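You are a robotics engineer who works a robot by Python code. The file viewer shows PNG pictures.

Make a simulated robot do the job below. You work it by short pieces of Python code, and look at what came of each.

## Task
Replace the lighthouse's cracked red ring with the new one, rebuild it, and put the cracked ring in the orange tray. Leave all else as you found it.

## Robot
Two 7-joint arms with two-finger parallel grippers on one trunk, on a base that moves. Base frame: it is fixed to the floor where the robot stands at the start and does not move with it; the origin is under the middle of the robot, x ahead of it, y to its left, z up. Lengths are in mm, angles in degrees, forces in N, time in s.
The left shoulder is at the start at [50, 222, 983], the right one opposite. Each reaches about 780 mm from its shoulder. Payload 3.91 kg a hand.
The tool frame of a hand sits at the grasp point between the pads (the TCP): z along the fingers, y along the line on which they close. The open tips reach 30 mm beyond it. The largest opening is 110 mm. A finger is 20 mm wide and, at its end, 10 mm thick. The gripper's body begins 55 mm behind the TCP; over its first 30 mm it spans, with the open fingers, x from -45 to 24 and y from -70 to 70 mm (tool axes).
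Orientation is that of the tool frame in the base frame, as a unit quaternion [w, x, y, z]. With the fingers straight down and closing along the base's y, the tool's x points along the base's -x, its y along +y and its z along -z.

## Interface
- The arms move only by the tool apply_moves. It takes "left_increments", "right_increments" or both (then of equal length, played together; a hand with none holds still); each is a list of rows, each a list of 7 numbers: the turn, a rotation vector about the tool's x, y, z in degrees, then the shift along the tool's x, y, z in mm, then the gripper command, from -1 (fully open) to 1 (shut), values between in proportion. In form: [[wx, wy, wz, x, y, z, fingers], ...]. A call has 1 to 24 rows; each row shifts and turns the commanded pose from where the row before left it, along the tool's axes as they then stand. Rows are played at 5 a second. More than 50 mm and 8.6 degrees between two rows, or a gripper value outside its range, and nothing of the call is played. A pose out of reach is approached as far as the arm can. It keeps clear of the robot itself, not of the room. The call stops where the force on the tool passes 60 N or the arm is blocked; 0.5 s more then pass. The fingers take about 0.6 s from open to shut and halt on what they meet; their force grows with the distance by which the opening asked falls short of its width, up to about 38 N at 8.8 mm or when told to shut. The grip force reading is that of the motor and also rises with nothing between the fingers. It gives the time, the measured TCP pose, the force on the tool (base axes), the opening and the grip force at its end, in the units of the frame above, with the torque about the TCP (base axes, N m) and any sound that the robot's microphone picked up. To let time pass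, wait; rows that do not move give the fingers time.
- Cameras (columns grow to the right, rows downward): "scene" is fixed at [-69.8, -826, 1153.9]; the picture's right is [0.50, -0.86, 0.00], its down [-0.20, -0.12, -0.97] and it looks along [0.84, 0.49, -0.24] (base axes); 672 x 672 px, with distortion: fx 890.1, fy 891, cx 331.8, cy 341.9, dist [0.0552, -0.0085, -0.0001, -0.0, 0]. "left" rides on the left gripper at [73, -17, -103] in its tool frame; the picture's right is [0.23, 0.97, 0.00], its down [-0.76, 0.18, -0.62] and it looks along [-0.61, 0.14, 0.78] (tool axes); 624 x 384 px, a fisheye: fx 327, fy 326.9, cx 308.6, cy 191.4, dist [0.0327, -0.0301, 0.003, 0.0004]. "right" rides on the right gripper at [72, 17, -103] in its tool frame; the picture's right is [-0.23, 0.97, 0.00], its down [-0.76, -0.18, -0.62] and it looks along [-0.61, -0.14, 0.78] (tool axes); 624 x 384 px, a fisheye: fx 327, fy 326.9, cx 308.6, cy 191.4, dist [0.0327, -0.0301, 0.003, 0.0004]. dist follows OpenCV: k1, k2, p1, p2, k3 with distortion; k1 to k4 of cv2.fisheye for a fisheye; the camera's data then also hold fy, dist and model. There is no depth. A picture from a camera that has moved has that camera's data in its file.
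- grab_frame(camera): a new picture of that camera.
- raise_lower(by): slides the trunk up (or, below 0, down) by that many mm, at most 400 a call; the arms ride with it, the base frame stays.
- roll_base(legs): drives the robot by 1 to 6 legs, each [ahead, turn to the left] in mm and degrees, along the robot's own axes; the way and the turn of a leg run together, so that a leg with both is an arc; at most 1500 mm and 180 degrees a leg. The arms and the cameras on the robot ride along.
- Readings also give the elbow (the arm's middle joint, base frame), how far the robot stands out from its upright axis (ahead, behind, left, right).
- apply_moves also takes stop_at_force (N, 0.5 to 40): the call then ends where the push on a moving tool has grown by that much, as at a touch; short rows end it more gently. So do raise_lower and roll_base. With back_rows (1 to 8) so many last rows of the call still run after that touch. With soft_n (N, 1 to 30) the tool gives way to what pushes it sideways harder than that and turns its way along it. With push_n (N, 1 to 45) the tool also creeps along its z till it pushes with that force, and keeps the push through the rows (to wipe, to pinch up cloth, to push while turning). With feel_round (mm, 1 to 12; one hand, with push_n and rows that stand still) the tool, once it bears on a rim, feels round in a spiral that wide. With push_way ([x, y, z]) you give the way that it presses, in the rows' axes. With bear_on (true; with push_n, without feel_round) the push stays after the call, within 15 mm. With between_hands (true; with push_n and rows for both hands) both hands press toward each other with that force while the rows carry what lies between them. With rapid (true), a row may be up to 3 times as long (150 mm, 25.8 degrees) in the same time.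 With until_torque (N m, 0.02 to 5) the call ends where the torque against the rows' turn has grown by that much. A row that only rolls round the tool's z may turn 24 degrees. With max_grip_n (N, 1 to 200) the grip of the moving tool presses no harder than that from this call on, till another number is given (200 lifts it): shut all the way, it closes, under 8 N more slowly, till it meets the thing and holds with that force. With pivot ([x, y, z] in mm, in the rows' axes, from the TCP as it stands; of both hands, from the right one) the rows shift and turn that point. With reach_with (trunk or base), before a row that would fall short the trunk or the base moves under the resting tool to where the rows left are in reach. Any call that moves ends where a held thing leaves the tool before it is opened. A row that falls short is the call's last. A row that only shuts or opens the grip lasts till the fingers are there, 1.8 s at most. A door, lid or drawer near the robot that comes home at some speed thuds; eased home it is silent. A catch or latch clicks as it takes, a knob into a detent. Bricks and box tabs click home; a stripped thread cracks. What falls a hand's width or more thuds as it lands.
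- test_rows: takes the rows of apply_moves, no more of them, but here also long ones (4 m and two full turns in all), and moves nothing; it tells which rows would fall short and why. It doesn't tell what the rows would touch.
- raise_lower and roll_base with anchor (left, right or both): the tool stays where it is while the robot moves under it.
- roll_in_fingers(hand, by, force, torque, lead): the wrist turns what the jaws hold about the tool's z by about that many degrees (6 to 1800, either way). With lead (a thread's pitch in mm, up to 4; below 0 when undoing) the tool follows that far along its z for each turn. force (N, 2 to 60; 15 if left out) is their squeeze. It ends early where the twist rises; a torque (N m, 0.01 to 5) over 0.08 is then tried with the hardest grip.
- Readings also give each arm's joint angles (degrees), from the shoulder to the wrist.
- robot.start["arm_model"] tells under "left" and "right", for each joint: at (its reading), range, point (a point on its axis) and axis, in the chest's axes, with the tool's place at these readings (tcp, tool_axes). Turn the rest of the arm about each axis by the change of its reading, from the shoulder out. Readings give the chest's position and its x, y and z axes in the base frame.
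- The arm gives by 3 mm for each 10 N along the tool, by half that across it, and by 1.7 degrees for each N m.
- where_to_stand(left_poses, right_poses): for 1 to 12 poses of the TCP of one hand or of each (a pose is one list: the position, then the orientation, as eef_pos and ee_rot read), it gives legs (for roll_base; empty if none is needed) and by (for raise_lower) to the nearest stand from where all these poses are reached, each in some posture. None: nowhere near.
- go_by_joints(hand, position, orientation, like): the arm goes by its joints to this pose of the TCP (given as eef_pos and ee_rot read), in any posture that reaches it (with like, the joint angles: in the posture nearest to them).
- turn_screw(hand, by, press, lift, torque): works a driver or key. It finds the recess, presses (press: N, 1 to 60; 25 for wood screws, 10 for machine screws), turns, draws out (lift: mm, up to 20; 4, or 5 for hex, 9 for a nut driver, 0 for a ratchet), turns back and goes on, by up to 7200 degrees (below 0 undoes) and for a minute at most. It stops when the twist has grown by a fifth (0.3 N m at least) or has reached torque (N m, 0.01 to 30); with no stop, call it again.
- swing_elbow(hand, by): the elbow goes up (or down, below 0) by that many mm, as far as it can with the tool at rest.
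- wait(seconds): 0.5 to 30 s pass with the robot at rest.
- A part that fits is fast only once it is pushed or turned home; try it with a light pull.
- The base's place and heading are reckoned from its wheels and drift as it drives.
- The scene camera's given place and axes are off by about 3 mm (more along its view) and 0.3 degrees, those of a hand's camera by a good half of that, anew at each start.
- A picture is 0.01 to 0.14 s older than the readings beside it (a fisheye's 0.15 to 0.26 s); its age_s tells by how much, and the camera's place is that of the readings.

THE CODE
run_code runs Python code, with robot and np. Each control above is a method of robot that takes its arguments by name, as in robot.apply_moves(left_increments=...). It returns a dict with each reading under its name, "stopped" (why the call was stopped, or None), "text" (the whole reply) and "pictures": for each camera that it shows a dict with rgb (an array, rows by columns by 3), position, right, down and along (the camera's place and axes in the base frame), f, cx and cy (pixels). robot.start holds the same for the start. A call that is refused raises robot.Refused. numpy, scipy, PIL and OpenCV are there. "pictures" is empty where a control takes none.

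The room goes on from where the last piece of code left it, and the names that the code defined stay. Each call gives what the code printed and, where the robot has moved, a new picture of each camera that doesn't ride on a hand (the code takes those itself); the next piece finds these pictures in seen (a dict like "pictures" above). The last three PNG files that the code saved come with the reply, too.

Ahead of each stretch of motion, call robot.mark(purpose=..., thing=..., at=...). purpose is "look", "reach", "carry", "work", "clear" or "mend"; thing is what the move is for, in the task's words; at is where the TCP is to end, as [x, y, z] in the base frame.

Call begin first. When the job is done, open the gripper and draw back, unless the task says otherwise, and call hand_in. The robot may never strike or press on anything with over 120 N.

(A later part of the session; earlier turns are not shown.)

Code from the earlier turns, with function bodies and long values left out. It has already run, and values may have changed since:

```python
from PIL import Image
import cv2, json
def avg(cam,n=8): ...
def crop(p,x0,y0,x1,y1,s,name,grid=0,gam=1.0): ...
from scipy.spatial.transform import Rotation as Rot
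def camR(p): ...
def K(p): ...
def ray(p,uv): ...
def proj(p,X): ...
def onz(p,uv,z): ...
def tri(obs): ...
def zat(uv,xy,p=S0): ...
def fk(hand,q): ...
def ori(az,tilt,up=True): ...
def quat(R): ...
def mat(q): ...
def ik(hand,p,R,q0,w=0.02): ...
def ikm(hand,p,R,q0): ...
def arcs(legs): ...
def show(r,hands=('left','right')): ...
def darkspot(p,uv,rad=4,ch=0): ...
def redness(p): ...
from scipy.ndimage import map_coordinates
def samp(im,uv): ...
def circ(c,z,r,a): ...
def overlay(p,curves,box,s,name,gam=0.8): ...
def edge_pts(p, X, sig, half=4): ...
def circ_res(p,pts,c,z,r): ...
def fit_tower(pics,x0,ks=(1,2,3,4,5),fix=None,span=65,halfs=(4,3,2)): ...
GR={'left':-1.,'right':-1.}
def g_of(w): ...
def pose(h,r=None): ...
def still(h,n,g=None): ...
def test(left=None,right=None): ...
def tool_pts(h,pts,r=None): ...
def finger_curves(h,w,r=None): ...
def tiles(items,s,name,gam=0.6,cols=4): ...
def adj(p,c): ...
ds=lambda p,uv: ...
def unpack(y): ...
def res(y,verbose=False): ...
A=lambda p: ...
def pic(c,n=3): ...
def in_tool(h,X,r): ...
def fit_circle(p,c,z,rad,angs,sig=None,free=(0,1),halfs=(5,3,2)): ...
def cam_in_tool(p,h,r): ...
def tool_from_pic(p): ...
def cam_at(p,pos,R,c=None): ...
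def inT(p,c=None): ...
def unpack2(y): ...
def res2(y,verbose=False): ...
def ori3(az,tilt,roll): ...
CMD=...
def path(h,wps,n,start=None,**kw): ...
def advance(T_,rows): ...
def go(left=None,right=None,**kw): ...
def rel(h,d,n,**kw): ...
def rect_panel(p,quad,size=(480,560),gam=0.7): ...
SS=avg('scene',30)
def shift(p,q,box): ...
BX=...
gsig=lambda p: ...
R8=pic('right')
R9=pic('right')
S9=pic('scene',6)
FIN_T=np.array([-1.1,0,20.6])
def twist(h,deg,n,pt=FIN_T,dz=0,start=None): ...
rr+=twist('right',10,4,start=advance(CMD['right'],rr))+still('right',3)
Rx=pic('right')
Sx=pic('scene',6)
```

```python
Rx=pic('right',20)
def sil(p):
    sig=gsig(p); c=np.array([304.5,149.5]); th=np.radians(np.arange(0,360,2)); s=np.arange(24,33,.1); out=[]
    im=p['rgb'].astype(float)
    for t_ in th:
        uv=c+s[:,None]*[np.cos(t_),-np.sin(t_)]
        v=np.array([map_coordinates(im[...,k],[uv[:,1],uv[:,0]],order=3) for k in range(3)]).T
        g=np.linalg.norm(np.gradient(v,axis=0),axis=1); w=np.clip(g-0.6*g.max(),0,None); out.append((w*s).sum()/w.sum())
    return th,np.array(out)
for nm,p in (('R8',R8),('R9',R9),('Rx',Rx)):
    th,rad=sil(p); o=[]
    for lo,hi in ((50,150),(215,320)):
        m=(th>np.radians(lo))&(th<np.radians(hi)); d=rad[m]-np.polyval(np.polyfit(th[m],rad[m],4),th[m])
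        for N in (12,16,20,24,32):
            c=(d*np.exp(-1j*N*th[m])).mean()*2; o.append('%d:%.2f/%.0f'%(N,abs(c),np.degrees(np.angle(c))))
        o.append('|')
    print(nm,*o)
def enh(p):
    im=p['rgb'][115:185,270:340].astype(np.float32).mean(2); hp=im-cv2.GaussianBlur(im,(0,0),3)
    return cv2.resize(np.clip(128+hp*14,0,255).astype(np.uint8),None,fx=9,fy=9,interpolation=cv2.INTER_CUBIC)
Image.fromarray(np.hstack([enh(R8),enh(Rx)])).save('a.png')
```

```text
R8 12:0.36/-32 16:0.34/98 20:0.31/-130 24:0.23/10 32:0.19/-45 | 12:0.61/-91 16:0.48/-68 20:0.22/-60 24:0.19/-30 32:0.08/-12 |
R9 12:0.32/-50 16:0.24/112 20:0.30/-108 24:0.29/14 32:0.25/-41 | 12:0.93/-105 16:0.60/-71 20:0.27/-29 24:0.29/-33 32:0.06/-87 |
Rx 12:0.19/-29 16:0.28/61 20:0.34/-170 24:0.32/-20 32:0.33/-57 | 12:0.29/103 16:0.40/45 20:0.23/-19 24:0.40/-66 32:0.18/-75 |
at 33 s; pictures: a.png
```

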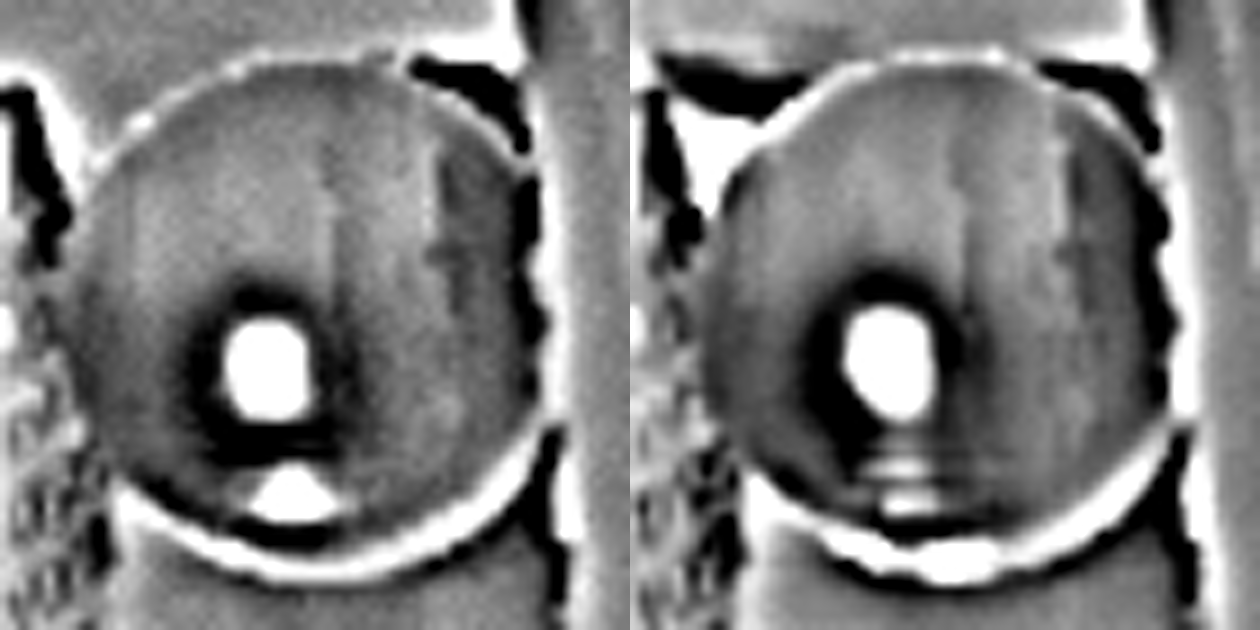

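```python
robot.mark(purpose='work',thing="gold finial",at=[910,-91,1062])
l=rel('left',(1.6,-0.3,-3.5),3,ease=False)+still('left',2); rr=twist('right',-0.7,3)+still('right',2)
go(l,rr,max_grip_n=200)
r=go(right=rel('right',(-0.3,0,16),8,ease=False)+still('right',2))
Rx=pic('right');Sx=pic('scene',6)
for k in ('cornerL','cornerR','roof'): print(k,shift(SS,Sx,BX[k]))
tiles([(R8,250,100,120,120),(Rx,250,100,120,120)],5,'b.png',0.7,2)
crop(Sx,190,150,290,290,8,'a.png',10,0.8)
```

```text
t 33.7 stopped None
  left [908.7 -84.7 860.9] az -15.25 tilt 19.06 roll 0.00 F [-1.2, 0.6, 8.9] M [0.03, -0.06, 0.01] w 50.1 gf 37.9 q [ 76.  14. -96.  74.   4. -60. -87.] el [651. 236. 985.]
  right [ 910.6  -91.4 1044.7] az 9.03 tilt 45.05 roll 0.02 F [3.6, 0.0, -0.7] M [0.05, -0.06, 0.09] w 23.3 gf 38.1 q [ 102.    4.  -86.   51.   77.  -60. -152.] el [ 530. -250. 1119.]
  chest [259.5, 53.5, 1059.0] [263.1, 55.1, -15.1]
  > left joints allow a turn about the tool's z of: [120.0, -250.0]
  > right joints allow a turn about the tool's z of: [330.0, -20.0]
   left cmd [908.2 -85.2 856.3] meas-cmd [0.5 0.5 4.6] [-0.19 -0.67  0.05]
   right cmd [ 910.1   -91.23 1045.88] meas-cmd [ 0.5  -0.17 -1.18] [-0.03  0.05 -0.24]
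t 35.9 stopped None
  left [908.9 -84.8 860.9] az -15.25 tilt 19.06 roll 0.00 F [-2.2, 2.6, 9.8] M [-0.03, -0.12, 0.02] w 50.1 gf 37.5 q [ 76.  14. -96.  74.   4. -60. -87.] el [651. 236. 985.]
  right [ 911.1  -93.3 1053. ] az 8.96 tilt 46.08 roll 0.05 F [-1.1, 0.3, -22.0] M [-0.09, 0.26, -0.04] w 23.3 gf 38.4 q [ 103.    3.  -85.   49.   78.  -62. -154.] el [ 530. -244. 1123.]
  chest [260.9, 52.7, 1059.2] [263.0, 55.1, -15.1]
  > right joints allow a turn about the tool's z of: [330.0, -20.0]
   left cmd [908.2 -85.2 856.3] meas-cmd [0.7 0.4 4.6] [-0.19 -0.67  0.05]
   right cmd [ 909.8   -91.23 1061.88] meas-cmd [ 1.3  -2.07 -8.88] [-0.22  1.06 -0.29]
cornerL (array([ 1.49, -0.51], dtype=float32), 0.989)
cornerR (array([-0.58, -0.29], dtype=float32), 0.989)
roof (array([ 0.69, -0.22], dtype=float32), 0.998)
at 36 s; pictures: scene, _t.png, b.png, a.png
```

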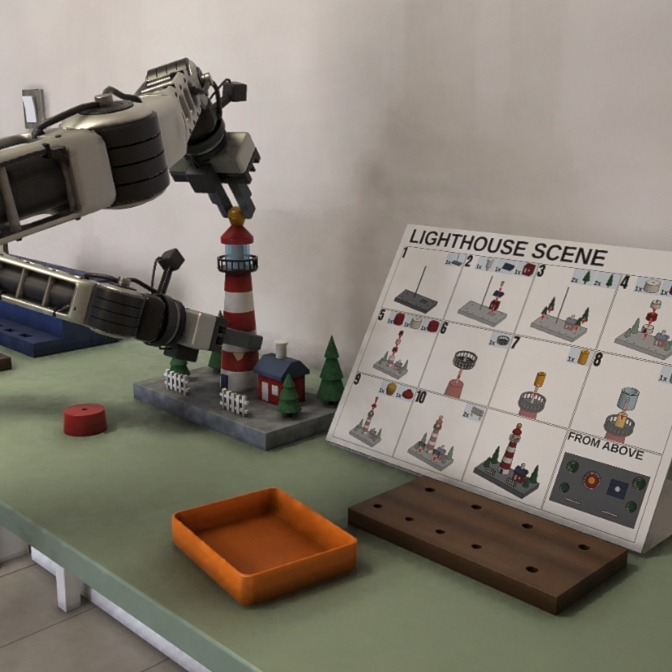

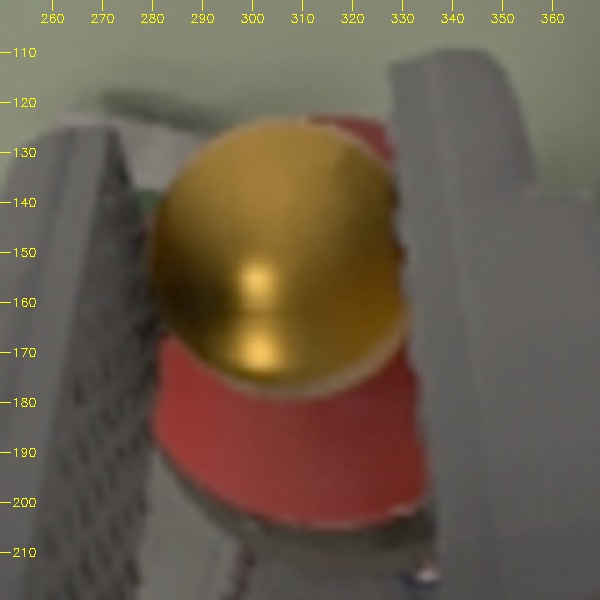

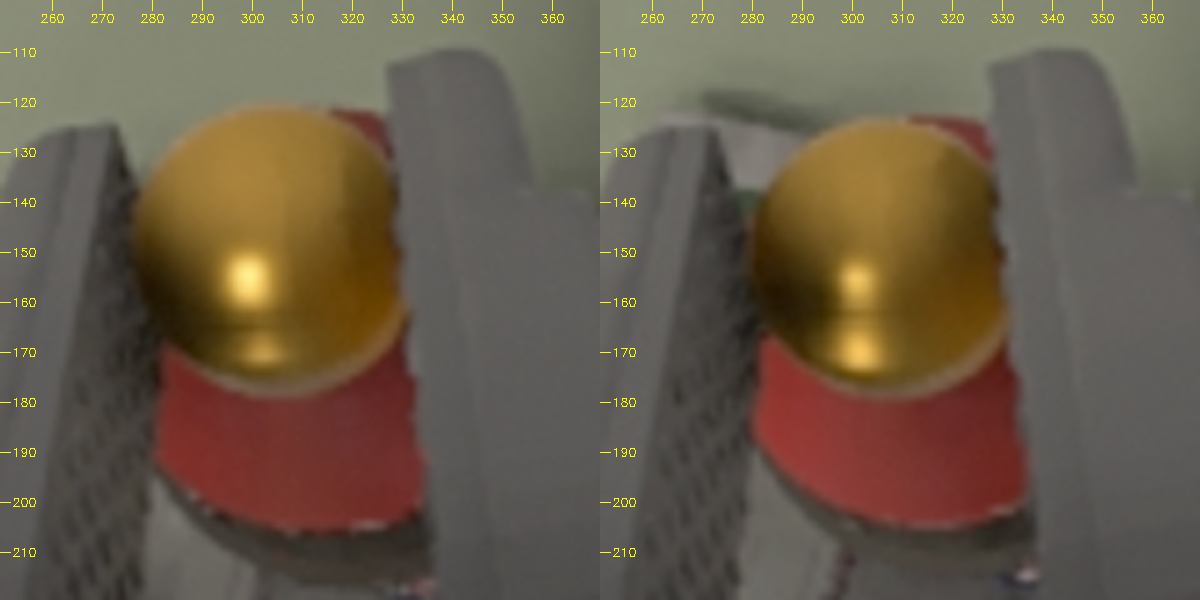

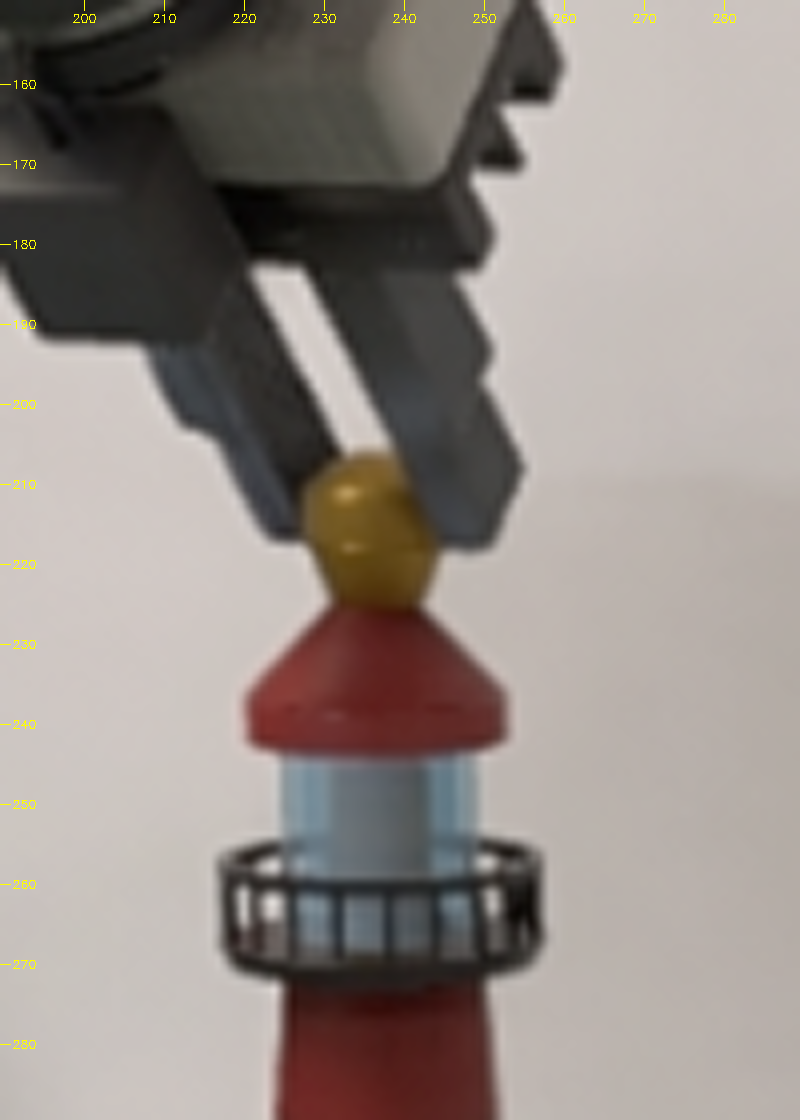

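```python
cF=np.array([924.6,-89.0,1029.3])
Rg=ori(-12,45); pr=cF-Rg@FIN_T
robot.mark(purpose='mend',thing="gold finial",at=list(pr))
rr=rel('right',(1,0,-9),3,ease=False); GR['right']=g_of(36)
rr+=still('right',1)
rr+=path('right',[(pr,Rg)],5,start=tuple(advance(CMD['right'],rr)))
tw=twist('right',36,6,start=advance(CMD['right'],rr))
test(right=rr+tw)
l=rel('left',(0.3,0,2.5),3,ease=False)
go(l,rr)
Rx=pic('right')
y,e=fit_circle(cam_at(Rx,*CMD['right']),cF[:2],1029.3,12.6,[(0,355)],sig=gsig(Rx),free=(0,1,3));FT=CMD['right'][1].T@(y[:3]-CMD['right'][0]);print(y,e,FT)
```

```text
every row is in reach
t 38.3 stopped None
  left [908.9 -84.8 861. ] az -15.33 tilt 19.38 roll -0.02 F [-0.2, 0.0, 3.5] M [0.01, -0.1, 0.0] w 50.1 gf 37.5 q [ 76.  14. -96.  74.   5. -60. -87.] el [651. 236. 985.]
  right [ 910.5  -86.6 1043.9] az -12.09 tilt 44.93 roll -0.07 F [-0.1, -0.2, -0.7] M [0.02, 0.02, -0.05] w 36.2 gf 0.2 q [ 105.   -4.  -93.   46.   70.  -68. -128.] el [ 538. -208. 1133.]
  chest [257.4, 53.2, 1055.9] [263.1, 55.1, -15.1]
  > left joints allow a turn about the tool's z of: [120.0, -250.0]
  > right joints allow a turn about the tool's z of: [310.0, -40.0]
   left cmd [908.5 -85.2 858.8] meas-cmd [0.4 0.4 2.2] [-0.08 -0.36 -0.03]
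   right cmd [ 911.11  -86.13 1044.64] meas-cmd [-0.61 -0.47 -0.74] [ 0.05 -0.09 -0.16]
[ 925.35  -89.34 1029.3    12.76] 0.2501619007084735 [-0.53  0.18 21.17]
at 38 s; pictures: scene
```

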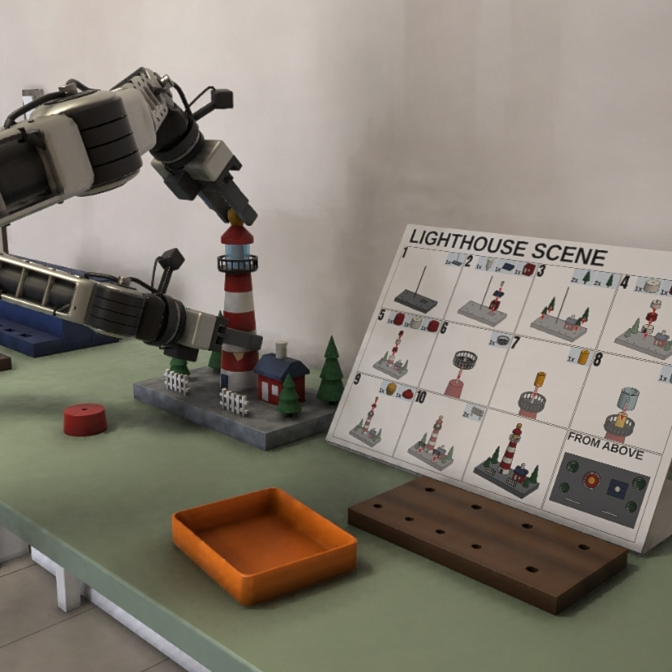

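```python
robot.mark(purpose='work',thing="gold finial",at=[912,-95,1045])
FIN_T=np.array([-0.5,0,21.1])
go(right=still('right',4,1.))
Ra=pic('right',10)
for i in range(3):
    r=go(right=twist('right',12,4,pt=FIN_T)+still('right',2),quiet=True); show(r,('right',)); print(r['left_force'],r['left_moment'])
    if r['stopped']: break
Rx=pic('right',10);Sx=pic('scene',6)
for k in ('cornerL','cornerR','roof'): print(k,shift(SS,Sx,BX[k]))
Image.fromarray(np.hstack([enh(Ra),enh(Rx)])).save('b.png')
crop(Sx,190,150,290,290,8,'a.png',10,0.8)
```

```text
t 39.4 stopped None
  left [908.9 -84.8 861. ] az -15.33 tilt 19.38 roll -0.02 F [0.4, 0.6, 3.3] M [-0.01, -0.06, -0.03] w 50.1 gf 37.8 q [ 76.  14. -96.  74.   5. -60. -87.] el [651. 236. 985.]
  right [ 910.4  -86.7 1044. ] az -12.30 tilt 44.92 roll -0.01 F [0.5, 0.6, -0.1] M [0.01, 0.01, -0.02] w 23.8 gf 37.6 q [ 105.   -4.  -93.   46.   70.  -68. -128.] el [ 539. -211. 1133.]
  chest [257.5, 53.3, 1055.9] [263.1, 55.1, -15.1]
  > right joints allow a turn about the tool's z of: [310.0, -40.0]
   left cmd [908.5 -85.2 858.8] meas-cmd [0.4 0.4 2.2] [-0.08 -0.36 -0.03]
   right cmd [ 911.11  -86.13 1044.64] meas-cmd [-0.71 -0.57 -0.64] [-0.01 -0.08 -0.31]
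t 41.1 stopped None
  right [ 910.8  -90.1 1043.1] az -0.61 tilt 45.08 roll -0.01 F [-0.6, 1.0, -0.7] M [0.01, 0.05, -0.1] w 23.8 gf 38.2 q [ 104.    1.  -90.   50.   73.  -63. -140.] el [ 532. -235. 1125.]
  chest [257.6, 53.4, 1055.8] [263.1, 55.1, -15.1]
  > right joints allow a turn about the tool's z of: [340.0, -30.0]
[-0.3, 0.3, 2.4] [-0.03, -0.06, 0.02]
t 42.4 stopped None
  right [ 910.3  -91.8 1043.9] az 11.52 tilt 45.48 roll 0.01 F [-2.4, 1.3, 0.1] M [-0.03, 0.06, -0.03] w 23.8 gf 37.8 q [ 102.    4.  -85.   50.   79.  -60. -157.] el [ 530. -254. 1117.]
  chest [257.5, 53.4, 1055.8] [263.1, 55.1, -15.1]
  > right joints allow a turn about the tool's z of: [360.0, -10.0]
[-0.4, -0.3, 3.4] [-0.03, -0.04, -0.01]
t 43.7 stopped None
  right [ 912.1  -94.3 1044.5] az 22.22 tilt 45.40 roll -0.20 F [0.8, 2.4, -0.8] M [0.02, 0.09, -0.03] w 23.8 gf 37.8 q [ 101.    6.  -84.   48.   88.  -58. -173.] el [ 532. -258. 1116.]
  chest [258.9, 52.6, 1058.6] [263.1, 55.1, -15.1]
  > right joints allow a turn about the tool's z of: [340.0, 0.0]
[-0.7, -1.6, 4.6] [-0.01, -0.06, 0.01]
cornerL (array([ 1.47, -0.53], dtype=float32), 0.988)
cornerR (array([-0.54, -0.31], dtype=float32), 0.989)
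roof (array([ 0.88, -0.33], dtype=float32), 0.995)
at 44 s; pictures: scene, b.png, a.png
```

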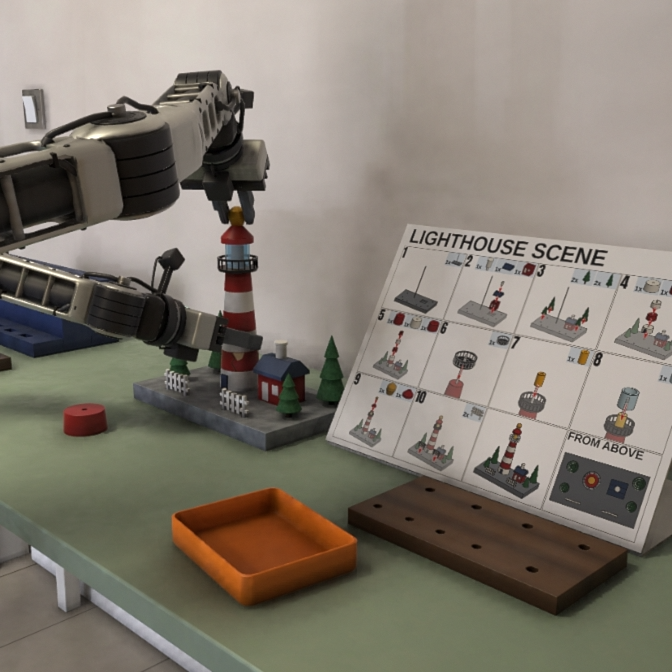

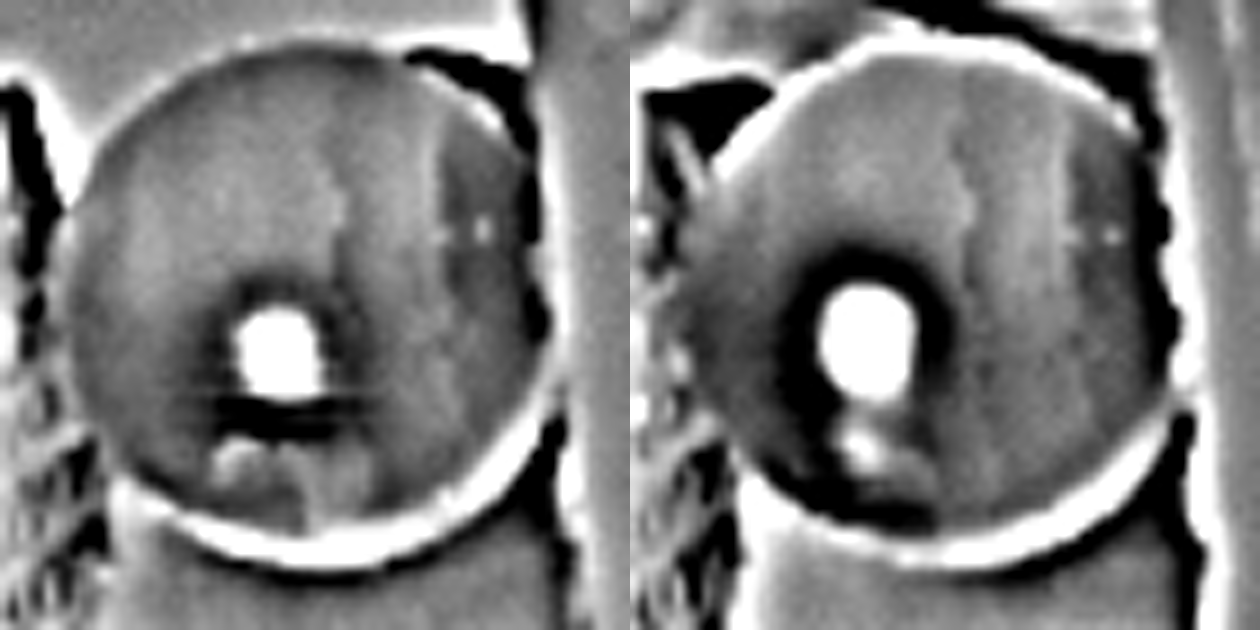

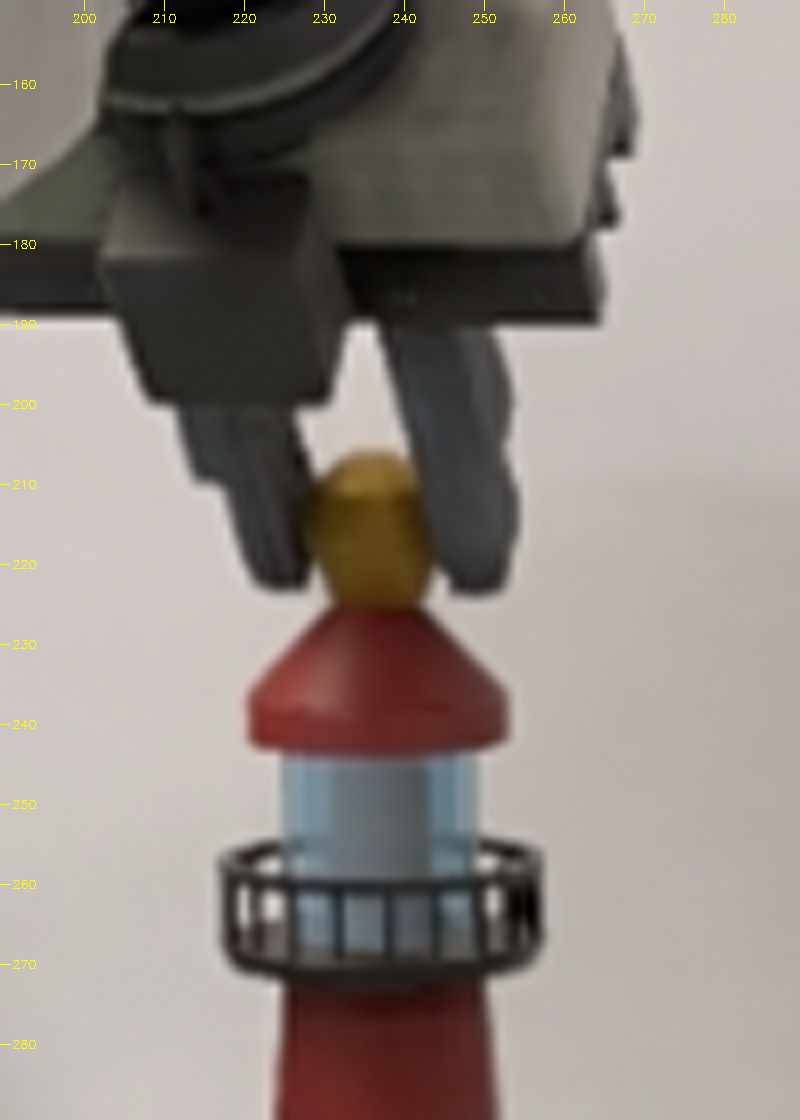

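```python
def stand_after(legs,st=(263.1,55.1,-15.1)):
    x,y,h=arcs(legs); c,s_=np.cos(np.radians(st[2])),np.sin(np.radians(st[2])); return st[0]+c*x-s_*y,st[1]+s_*x+c*y,st[2]+h
def ikw(hand,p,R,st,cz,q0):
    Rz=Rot.from_rotvec([0,0,np.radians(st[2])]).as_matrix(); o=np.array([st[0]-4,st[1]-3,cz])
    q,e=ikm(hand,Rz.T@(np.array(p,float)-o),Rz.T@R,np.array(q0,float)); pts=fk(hand,q)[2]
    return q,e,o+Rz@pts[3],np.linalg.norm(pts[5]-pts[1])
qB=[80,20,-85,70,50,-60,-110]
def grasp(c,az,t,s): R=ori(az,t); return np.array(c,float)-s*R[:,2],R
for legs in ([[45,22]],[[55,18]]):
    st=stand_after(legs); print(legs,np.round(st),'edge dist',round(510-(st[0]*.9646-st[1]*.2639)))
    for hand,n,(p,R),czs in [('right','fin',grasp((925,-89,1029),-90,90,19),(1100,1160)),('right','finup',grasp((925,-89,1070),-90,90,19),(1160,)),
        ('left','w3',grasp((925,-89,854),-15.3,19.7,18),(1060,1160)),('left','up',grasp((925,-89,1065),-15.3,19.7,18),(1060,1160)),
        ('right','cr',grasp((925,-89,828),-12,35,20),(1060,1160)),('right','crup',grasp((925,-89,1055),-12,35,20),(1060,1160)),
        ('right','tray',grasp((548,-392,782),-45,35,20),(1060,1160)),('right','new',grasp((722,11,780),10,35,20),(1060,1160)),
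        ('right','finrest',grasp((730,-290,777),-90,90,19),(1160,))]:
        for cz in czs:
            q,e,el,sw=ikw(hand,p,R,st,cz,qB); print(' ',hand,n,cz,q.round(),round(e,1),el.round(),round(sw))
```

```text
[[45, 22]] [308.  52.   7.] edge dist 227
  right fin 1100 [ 106.   17.  -97.   38.  101. -101.  -63.] 0.0 [ 666. -201. 1179.] 567
  right fin 1160 [100.  21. -96.  45.  98. -95. -59.] 0.0 [ 669. -220. 1208.] 556
  right finup 1160 [104.  19. -97.  41. 100. -99. -61.] 0.0 [ 667. -209. 1230.] 563
  left w3 1060 [  68.  -14.  -88.   57.   -0.  -51. -100.] 0.0 [599. 215. 955.] 533
  left w3 1160 [ 56. -21. -86.  38. -20. -38. -91.] 0.0 [ 565.  179. 1008.] 567
  left up 1060 [ 100.  -13.  -89.   63.   36.  -58. -108.] 0.0 [ 616.  224. 1113.] 521
  left up 1160 [  85.  -12.  -89.   65.   18.  -57. -103.] 0.0 [ 620.  227. 1136.] 516
  right cr 1060 [ 69.  39. -84. 100.  18. -79. -93.] 0.0 [ 627. -310.  975.] 409
  right cr 1160 [ 50.  34. -73.  89.   2. -70. -94.] 0.0 [ 598. -289.  998.] 446
  right crup 1060 [ 111.   39.  -96.   99.   53.  -84. -100.] 0.0 [ 627. -309. 1146.] 410
  right crup 1160 [ 95.  41. -94. 104.  39. -82. -94.] 0.0 [ 637. -316. 1180.] 393
  right tray 1060 [  43.  105. -118.  144.  -26.  -82.  -38.] 23.6 [ 366. -461. 1099.] 219
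  right tray 1160 [ -8.  86. -74. 130. -26. -89. -31.] 0.0 [ 415. -459. 1121.] 282
  right new 1060 [  28.   34.  -69.  132.  -13.  -89. -110.] 0.0 [ 526. -299.  837.] 277
  right new 1160 [  19.   33.  -71.  116.  -25.  -73. -103.] 0.0 [ 487. -300.  916.] 345
  right finrest 1160 [ 47.  72. -71.  99.  73. -70. -55.] 0.0 [ 499. -430. 1088.] 410
[[55, 18]] [318.  49.   3.] edge dist 217
  right fin 1100 [ 105.   10.  -95.   33.  100. -102.  -65.] 0.0 [ 662. -192. 1177.] 573
  right fin 1160 [100.  15. -94.  41.  98. -96. -60.] 0.0 [ 667. -214. 1207.] 562
  right finup 1160 [ 104.   12.  -95.   36.  100. -100.  -63.] 0.0 [ 664. -201. 1228.] 569
  left w3 1060 [ 67.  -7. -87.  67.  -2. -57. -99.] 0.0 [626. 228. 948.] 511
  left w3 1160 [ 55. -12. -85.  51. -19. -46. -92.] 0.0 [591. 202. 995.] 546
  left up 1060 [ 100.   -6.  -89.   72.   34.  -63. -105.] 0.0 [ 644.  235. 1114.] 498
  left up 1160 [  85.   -5.  -88.   74.   17.  -63. -101.] 0.0 [ 648.  237. 1134.] 493
  right cr 1060 [ 70.  34. -85.  98.  18. -79. -93.] 0.0 [ 626. -309.  973.] 416
  right cr 1160 [ 51.  29. -75.  87.   1. -70. -95.] 0.0 [ 595. -288.  994.] 453
  right crup 1060 [ 111.   34.  -96.   97.   54.  -83. -100.] 0.0 [ 624. -309. 1152.] 417
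  right crup 1160 [ 96.  35. -95. 102.  40. -82. -93.] 0.0 [ 636. -315. 1185.] 401
  right tray 1060 [  47.  102. -119.  144.  -25.  -83.  -43.] 26.1 [ 350. -469. 1083.] 219
  right tray 1160 [ -8.  84. -71. 131. -27. -88. -37.] 0.0 [ 389. -467. 1111.] 280
  right new 1060 [  30.   30.  -71.  130.  -13.  -89. -112.] 0.0 [ 520. -297.  831.] 284
  right new 1160 [  19.   29.  -72.  115.  -25.  -72. -106.] 0.0 [ 474. -297.  907.] 350
  right finrest 1160 [ 52.  67. -75.  99.  72. -72. -54.] 0.0 [ 498. -433. 1081.] 412
at 44 s; pictures: none, as the robot has not moved
```

```python
robot.mark(purpose='reach',thing="gold finial (from above)",at=[885,-90,1110])
rr=still('right',1,g_of(44)); GR['right']=g_of(44)
rr+=path('right',[(CMD['right'][0]+[-6,0,28],ori(17,46)),((885,-88,1110),ori(-10,52))],8)
l=still('left',1,g_of(70)); GR['left']=g_of(70); l+=rel('left',(-2,0.3,4),3)
test(l+still('left',len(rr)-len(l)),rr)
go(l,rr)
L10=pic('left')
```

```text
every row is in reach
t 46.8 stopped None
  left [907.9 -84.5 863.2] az -15.58 tilt 19.68 roll 0.37 F [0.3, 0.7, -0.2] M [-0.02, 0.02, -0.01] w 69.9 gf 0.1 q [ 76.  14. -95.  75.   6. -60. -88.] el [653. 233. 987.]
  right [ 884.2  -87.2 1107.9] az -11.95 tilt 51.98 roll -0.20 F [-0.6, 0.0, -0.2] M [-0.05, 0.0, -0.03] w 43.8 gf 0.0 q [ 113.   -7.  -90.   36.   80.  -78. -138.] el [ 525. -188. 1171.]
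  chest [258.8, 52.3, 1058.7] [263.1, 55.1, -15.1]
  > left joints allow a turn about the tool's z of: [120.0, -250.0]
  > right joints allow a turn about the tool's z of: [310.0, -30.0]
   left cmd [906.5 -84.9 862.8] meas-cmd [1.4 0.4 0.4] [-0.38  0.03 -0.15]
   right cmd [ 885.  -88. 1110.] meas-cmd [-0.8  0.8 -2.1] [ 0.19 -0.05 -2.2 ]
at 47 s; pictures: scene
```

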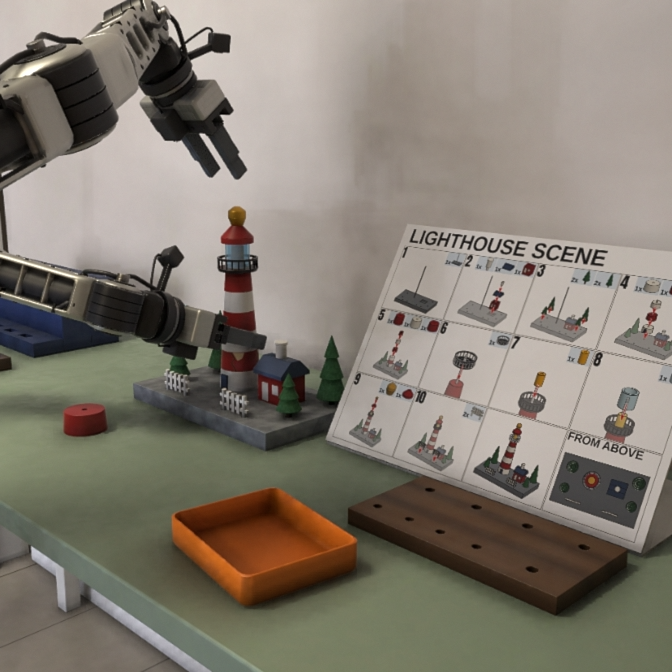

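```python
r=robot.roll_base(legs=[[50,19]],anchor='both',stop_at_force=10); show(r); last=r
if not r['stopped']:
    r=robot.raise_lower(by=70,anchor='both'); show(r); last=r
L11=pic('left');R11=pic('right')
crop(L11,0,0,624,384,2,'a.png',50,.7);crop(R11,0,0,624,384,2,'b.png',50,.7)
```

```text
t 49.6 stopped stopped in leg 1: the force on the tool changed by as much as was asked; the commanded pose now lies on the row's line, as far along as the tool got
  left [905.5 -72.3 863.4] az -14.88 tilt 19.51 roll 0.24 F [-0.7, -1.1, 0.4] M [-0.01, 0.04, -0.02] w 70.6 gf 0.7 q [ 76.  10. -95.  75.   5. -60. -88.] el [648. 244. 985.]
  right [ 888.1  -67.7 1108.9] az -10.57 tilt 52.04 roll 0.01 F [-0.8, 0.3, -0.2] M [0.02, -0.04, 0.01] w 43.8 gf 0.1 q [ 114.    4.  -92.   53.   80.  -80. -128.] el [ 555. -220. 1182.]
  chest [273.8, 48.1, 1058.8] [273.3, 49.5, -9.2]
  > stopped in leg 1: the force on the tool changed by as much as was asked; the commanded pose now lies on the row's line, as far along as the tool got
at 50 s; pictures: scene, a.png, b.png
```

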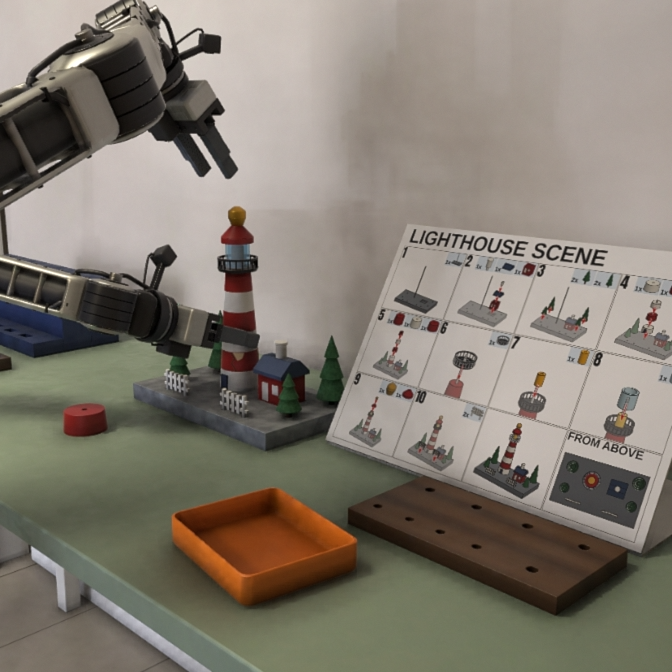

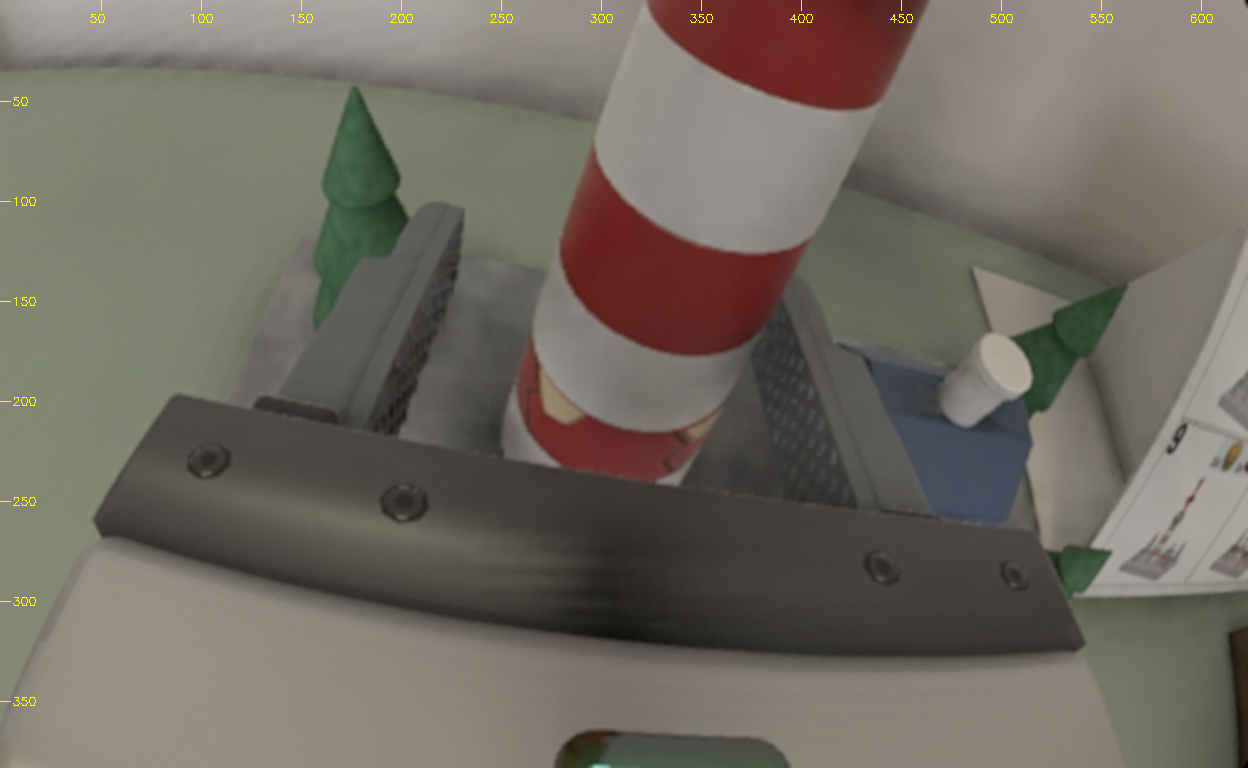

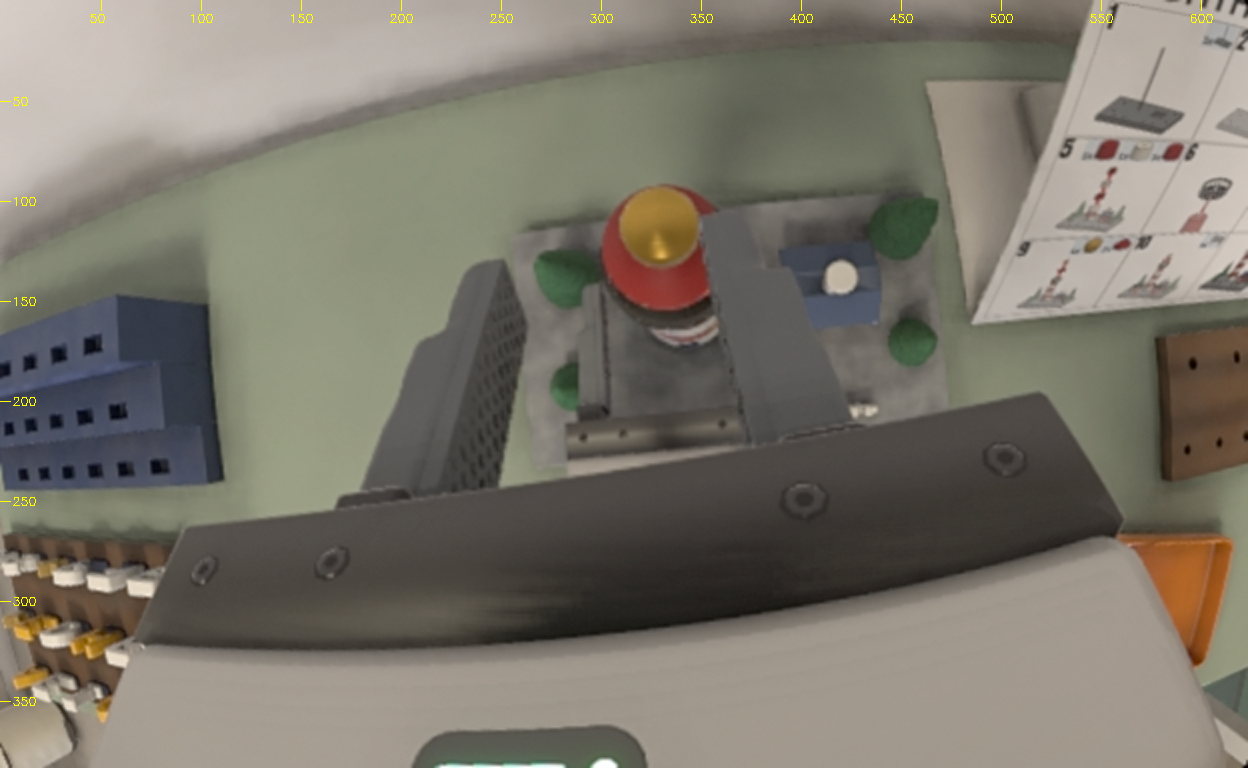

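```python
Sy=pic('scene',6)
for k in ('cornerL','cornerR','roof','treeBR'): print(k,shift(Sx,Sy,BX[k]))
def resync(h,p=None):
    a_,Ra_=pose(h)
    if p is None:
        p=robot.grab_frame(camera=h)['pictures'][h]; p['cam']=h
    b_,Rb_=tool_from_pic(p); CMD[h]=[(a_+b_)/2,Rot.from_matrix([Ra_,Rb_]).mean().as_matrix()]
resync('left',L11);resync('right',R11)
RL=ori(-15.3,20)
robot.mark(purpose='mend',thing="white ring above the cracked ring",at=[822,-68,897])
p0=CMD['left'][0]
l=path('left',[(p0+[-12,-5,5],None),(np.array([822,-68,897.]),RL)],7)
go(l)
robot.mark(purpose='reach',thing="gold finial (from above)",at=[888,-70,1110])
r=robot.roll_base(legs=[[39,13]],anchor='both'); show(r); last=r
if not r['stopped']:
    r=robot.raise_lower(by=70,anchor='both'); show(r); last=r
L11=pic('left');R11=pic('right')
crop(L11,0,0,624,384,2,'a.png',50,.7);crop(R11,0,0,624,384,2,'b.png',50,.7)
```

```text
cornerL (array([ 0.02, -0.02], dtype=float32), 0.999)
cornerR (array([-0.16,  0.06], dtype=float32), 0.998)
roof (array([0.03, 0.07], dtype=float32), 0.997)
treeBR (array([0.01, 0.03], dtype=float32), 0.999)
t 51.2 stopped None
  left [821.9 -66.7 898.1] az -15.18 tilt 19.80 roll 0.01 F [-0.3, 1.3, 0.2] M [-0.04, -0.05, 0.01] w 69.8 gf 0.0 q [ 78.  14. -94.  98.   7. -78. -89.] el [652. 264. 992.]
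  right [ 888.1  -67.6 1108.9] az -10.74 tilt 52.03 roll 0.12 F [0.7, -0.1, -0.6] M [0.01, -0.01, 0.02] w 43.8 gf 0.1 q [ 115.    3.  -92.   52.   81.  -81. -129.] el [ 553. -217. 1177.]
  chest [273.1, 48.6, 1052.3] [273.3, 49.5, -9.2]
  > left joints allow a turn about the tool's z of: [130.0, -200.0]
   left cmd [822. -68. 897.] meas-cmd [-0.1  1.3  1.1] [-0.06 -0.19  0.12]
   right cmd [ 888.53  -68.36 1108.19] meas-cmd [-0.43  0.76  0.71] [-0.07 -0.01  0.03]
t 54.1 stopped None
  left [821.2 -65.9 896.3] az -15.12 tilt 20.26 roll 0.14 F [0.5, -0.1, -0.9] M [0.04, -0.01, -0.04] w 69.8 gf 0.0 q [ 77.  -1. -95.  93.   7. -76. -91.] el [636. 269. 987.]
  right [ 888.   -67.4 1107.6] az -10.35 tilt 52.15 roll -0.05 F [0.2, 0.3, -0.1] M [-0.01, 0.03, 0.0] w 43.8 gf 0.1 q [ 119.   29.  -93.   83.   79.  -89. -113.] el [ 619. -281. 1183.]
  chest [310.5, 47.9, 1054.1] [312.4, 46.5, 3.8]
t 55.9 stopped None
  left [821.4 -65.8 896. ] az -15.13 tilt 20.20 roll 0.13 F [0.1, -0.4, -0.7] M [-0.01, 0.0, 0.0] w 69.8 gf 0.2 q [  70.   -2. -100.   87.   -2.  -71.  -86.] el [ 626.  259. 1020.]
  right [ 887.9  -67.7 1108.5] az -10.35 tilt 52.15 roll -0.05 F [-0.3, -0.7, 0.7] M [0.03, 0.0, 0.01] w 43.8 gf 0.1 q [ 113.   32.  -96.   92.   73.  -84. -106.] el [ 631. -294. 1226.]
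  chest [311.0, 46.8, 1124.0] [312.4, 46.5, 3.8]
at 56 s; pictures: scene, a.png, b.png
```

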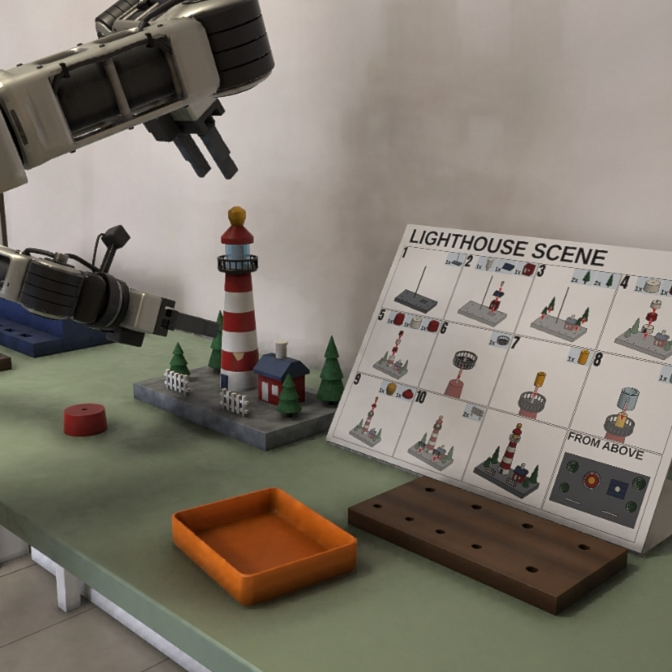

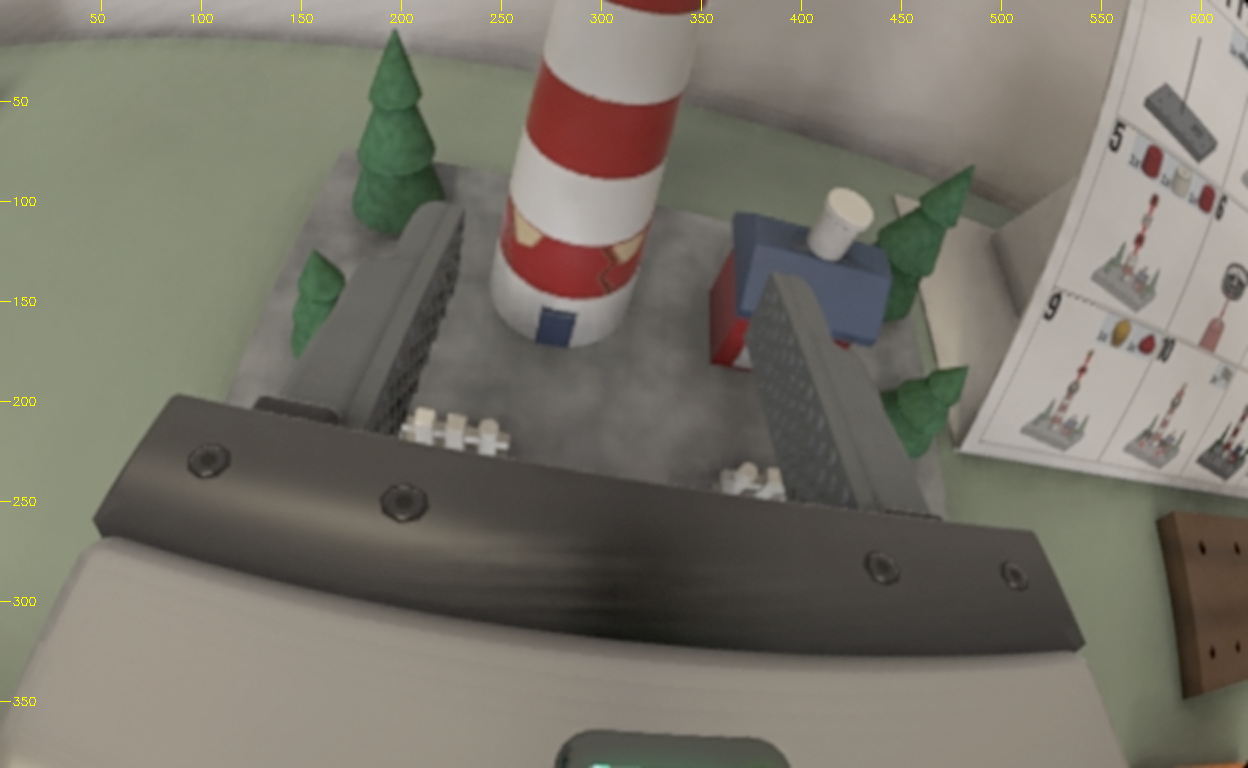

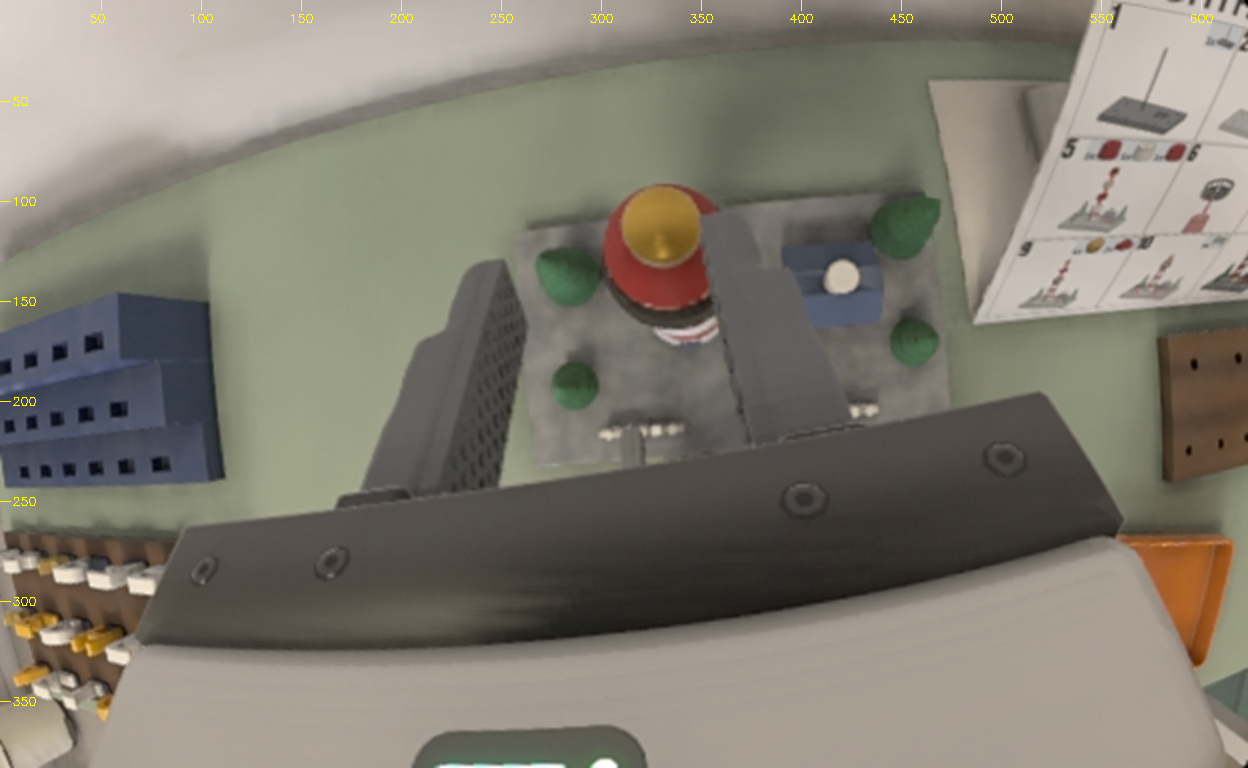

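```python
resync('left',L11);resync('right',R11)
y,e=fit_circle(cam_at(R11,*CMD['right']),cF[:2],1029.3,12.6,[(0,355)],sig=gsig(R11),free=(0,1,3));print(y,e)
print(fit_tower([cam_at(L11,*CMD['left'])],[924,-89,783.7,28,29.5,2],ks=(1,3,4,5),fix={3:28,4:29.5,5:2}))
RT=ori(-100,90)
pr=np.array([924.5,-88.8,1078.])
rr=path('right',[(pr,RT)],16,grip=g_of(44))
test(right=rr+path('right',[(pr-[0,0,30],RT)],2,start=(pr,RT)))
robot.mark(purpose='reach',thing="gold finial (from above)",at=[924.5,-88.8,1048])
go(right=rr)
R12=pic('right')
crop(R12,0,0,624,384,2,'b.png',50,.7)
```

```text
[ 924.95  -87.23 1029.3    12.49] 0.13260271046960087
(array([924.11, -85.45, 783.08,  28.  ,  29.5 ,   2.  ]), np.float64(0.24279112089519772), 92)
every row is in reach
t 59.4 stopped None
  left [821.6 -65.6 896.4] az -15.13 tilt 20.20 roll 0.13 F [0.4, -0.7, 0.3] M [-0.01, -0.01, 0.0] w 69.8 gf 0.2 q [  70.   -2. -100.   87.   -2.  -71.  -86.] el [ 626.  259. 1020.]
  right [ 925.3  -88.3 1078.3] az -139.99 tilt 89.89 roll 0.07 F [0.0, -0.8, 0.0] M [0.01, 0.02, 0.01] w 43.8 gf 0.0 q [ 104.   11.  -88.   32.   93. -104.  -55.] el [ 666. -187. 1197.]
  chest [311.1, 46.9, 1123.8] [312.4, 46.5, 3.8]
  > right joints allow a turn about the tool's z of: [220.0, -110.0]
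   left cmd [821.03 -65.71 895.59] meas-cmd [0.57 0.11 0.81] [ 0.01 -0.05  0.06]
   right cmd [ 924.5  -88.8 1078. ] meas-cmd [0.8 0.5 0.3] [-0.07  0.09  0.02]
at 59 s; pictures: scene, b.png
```

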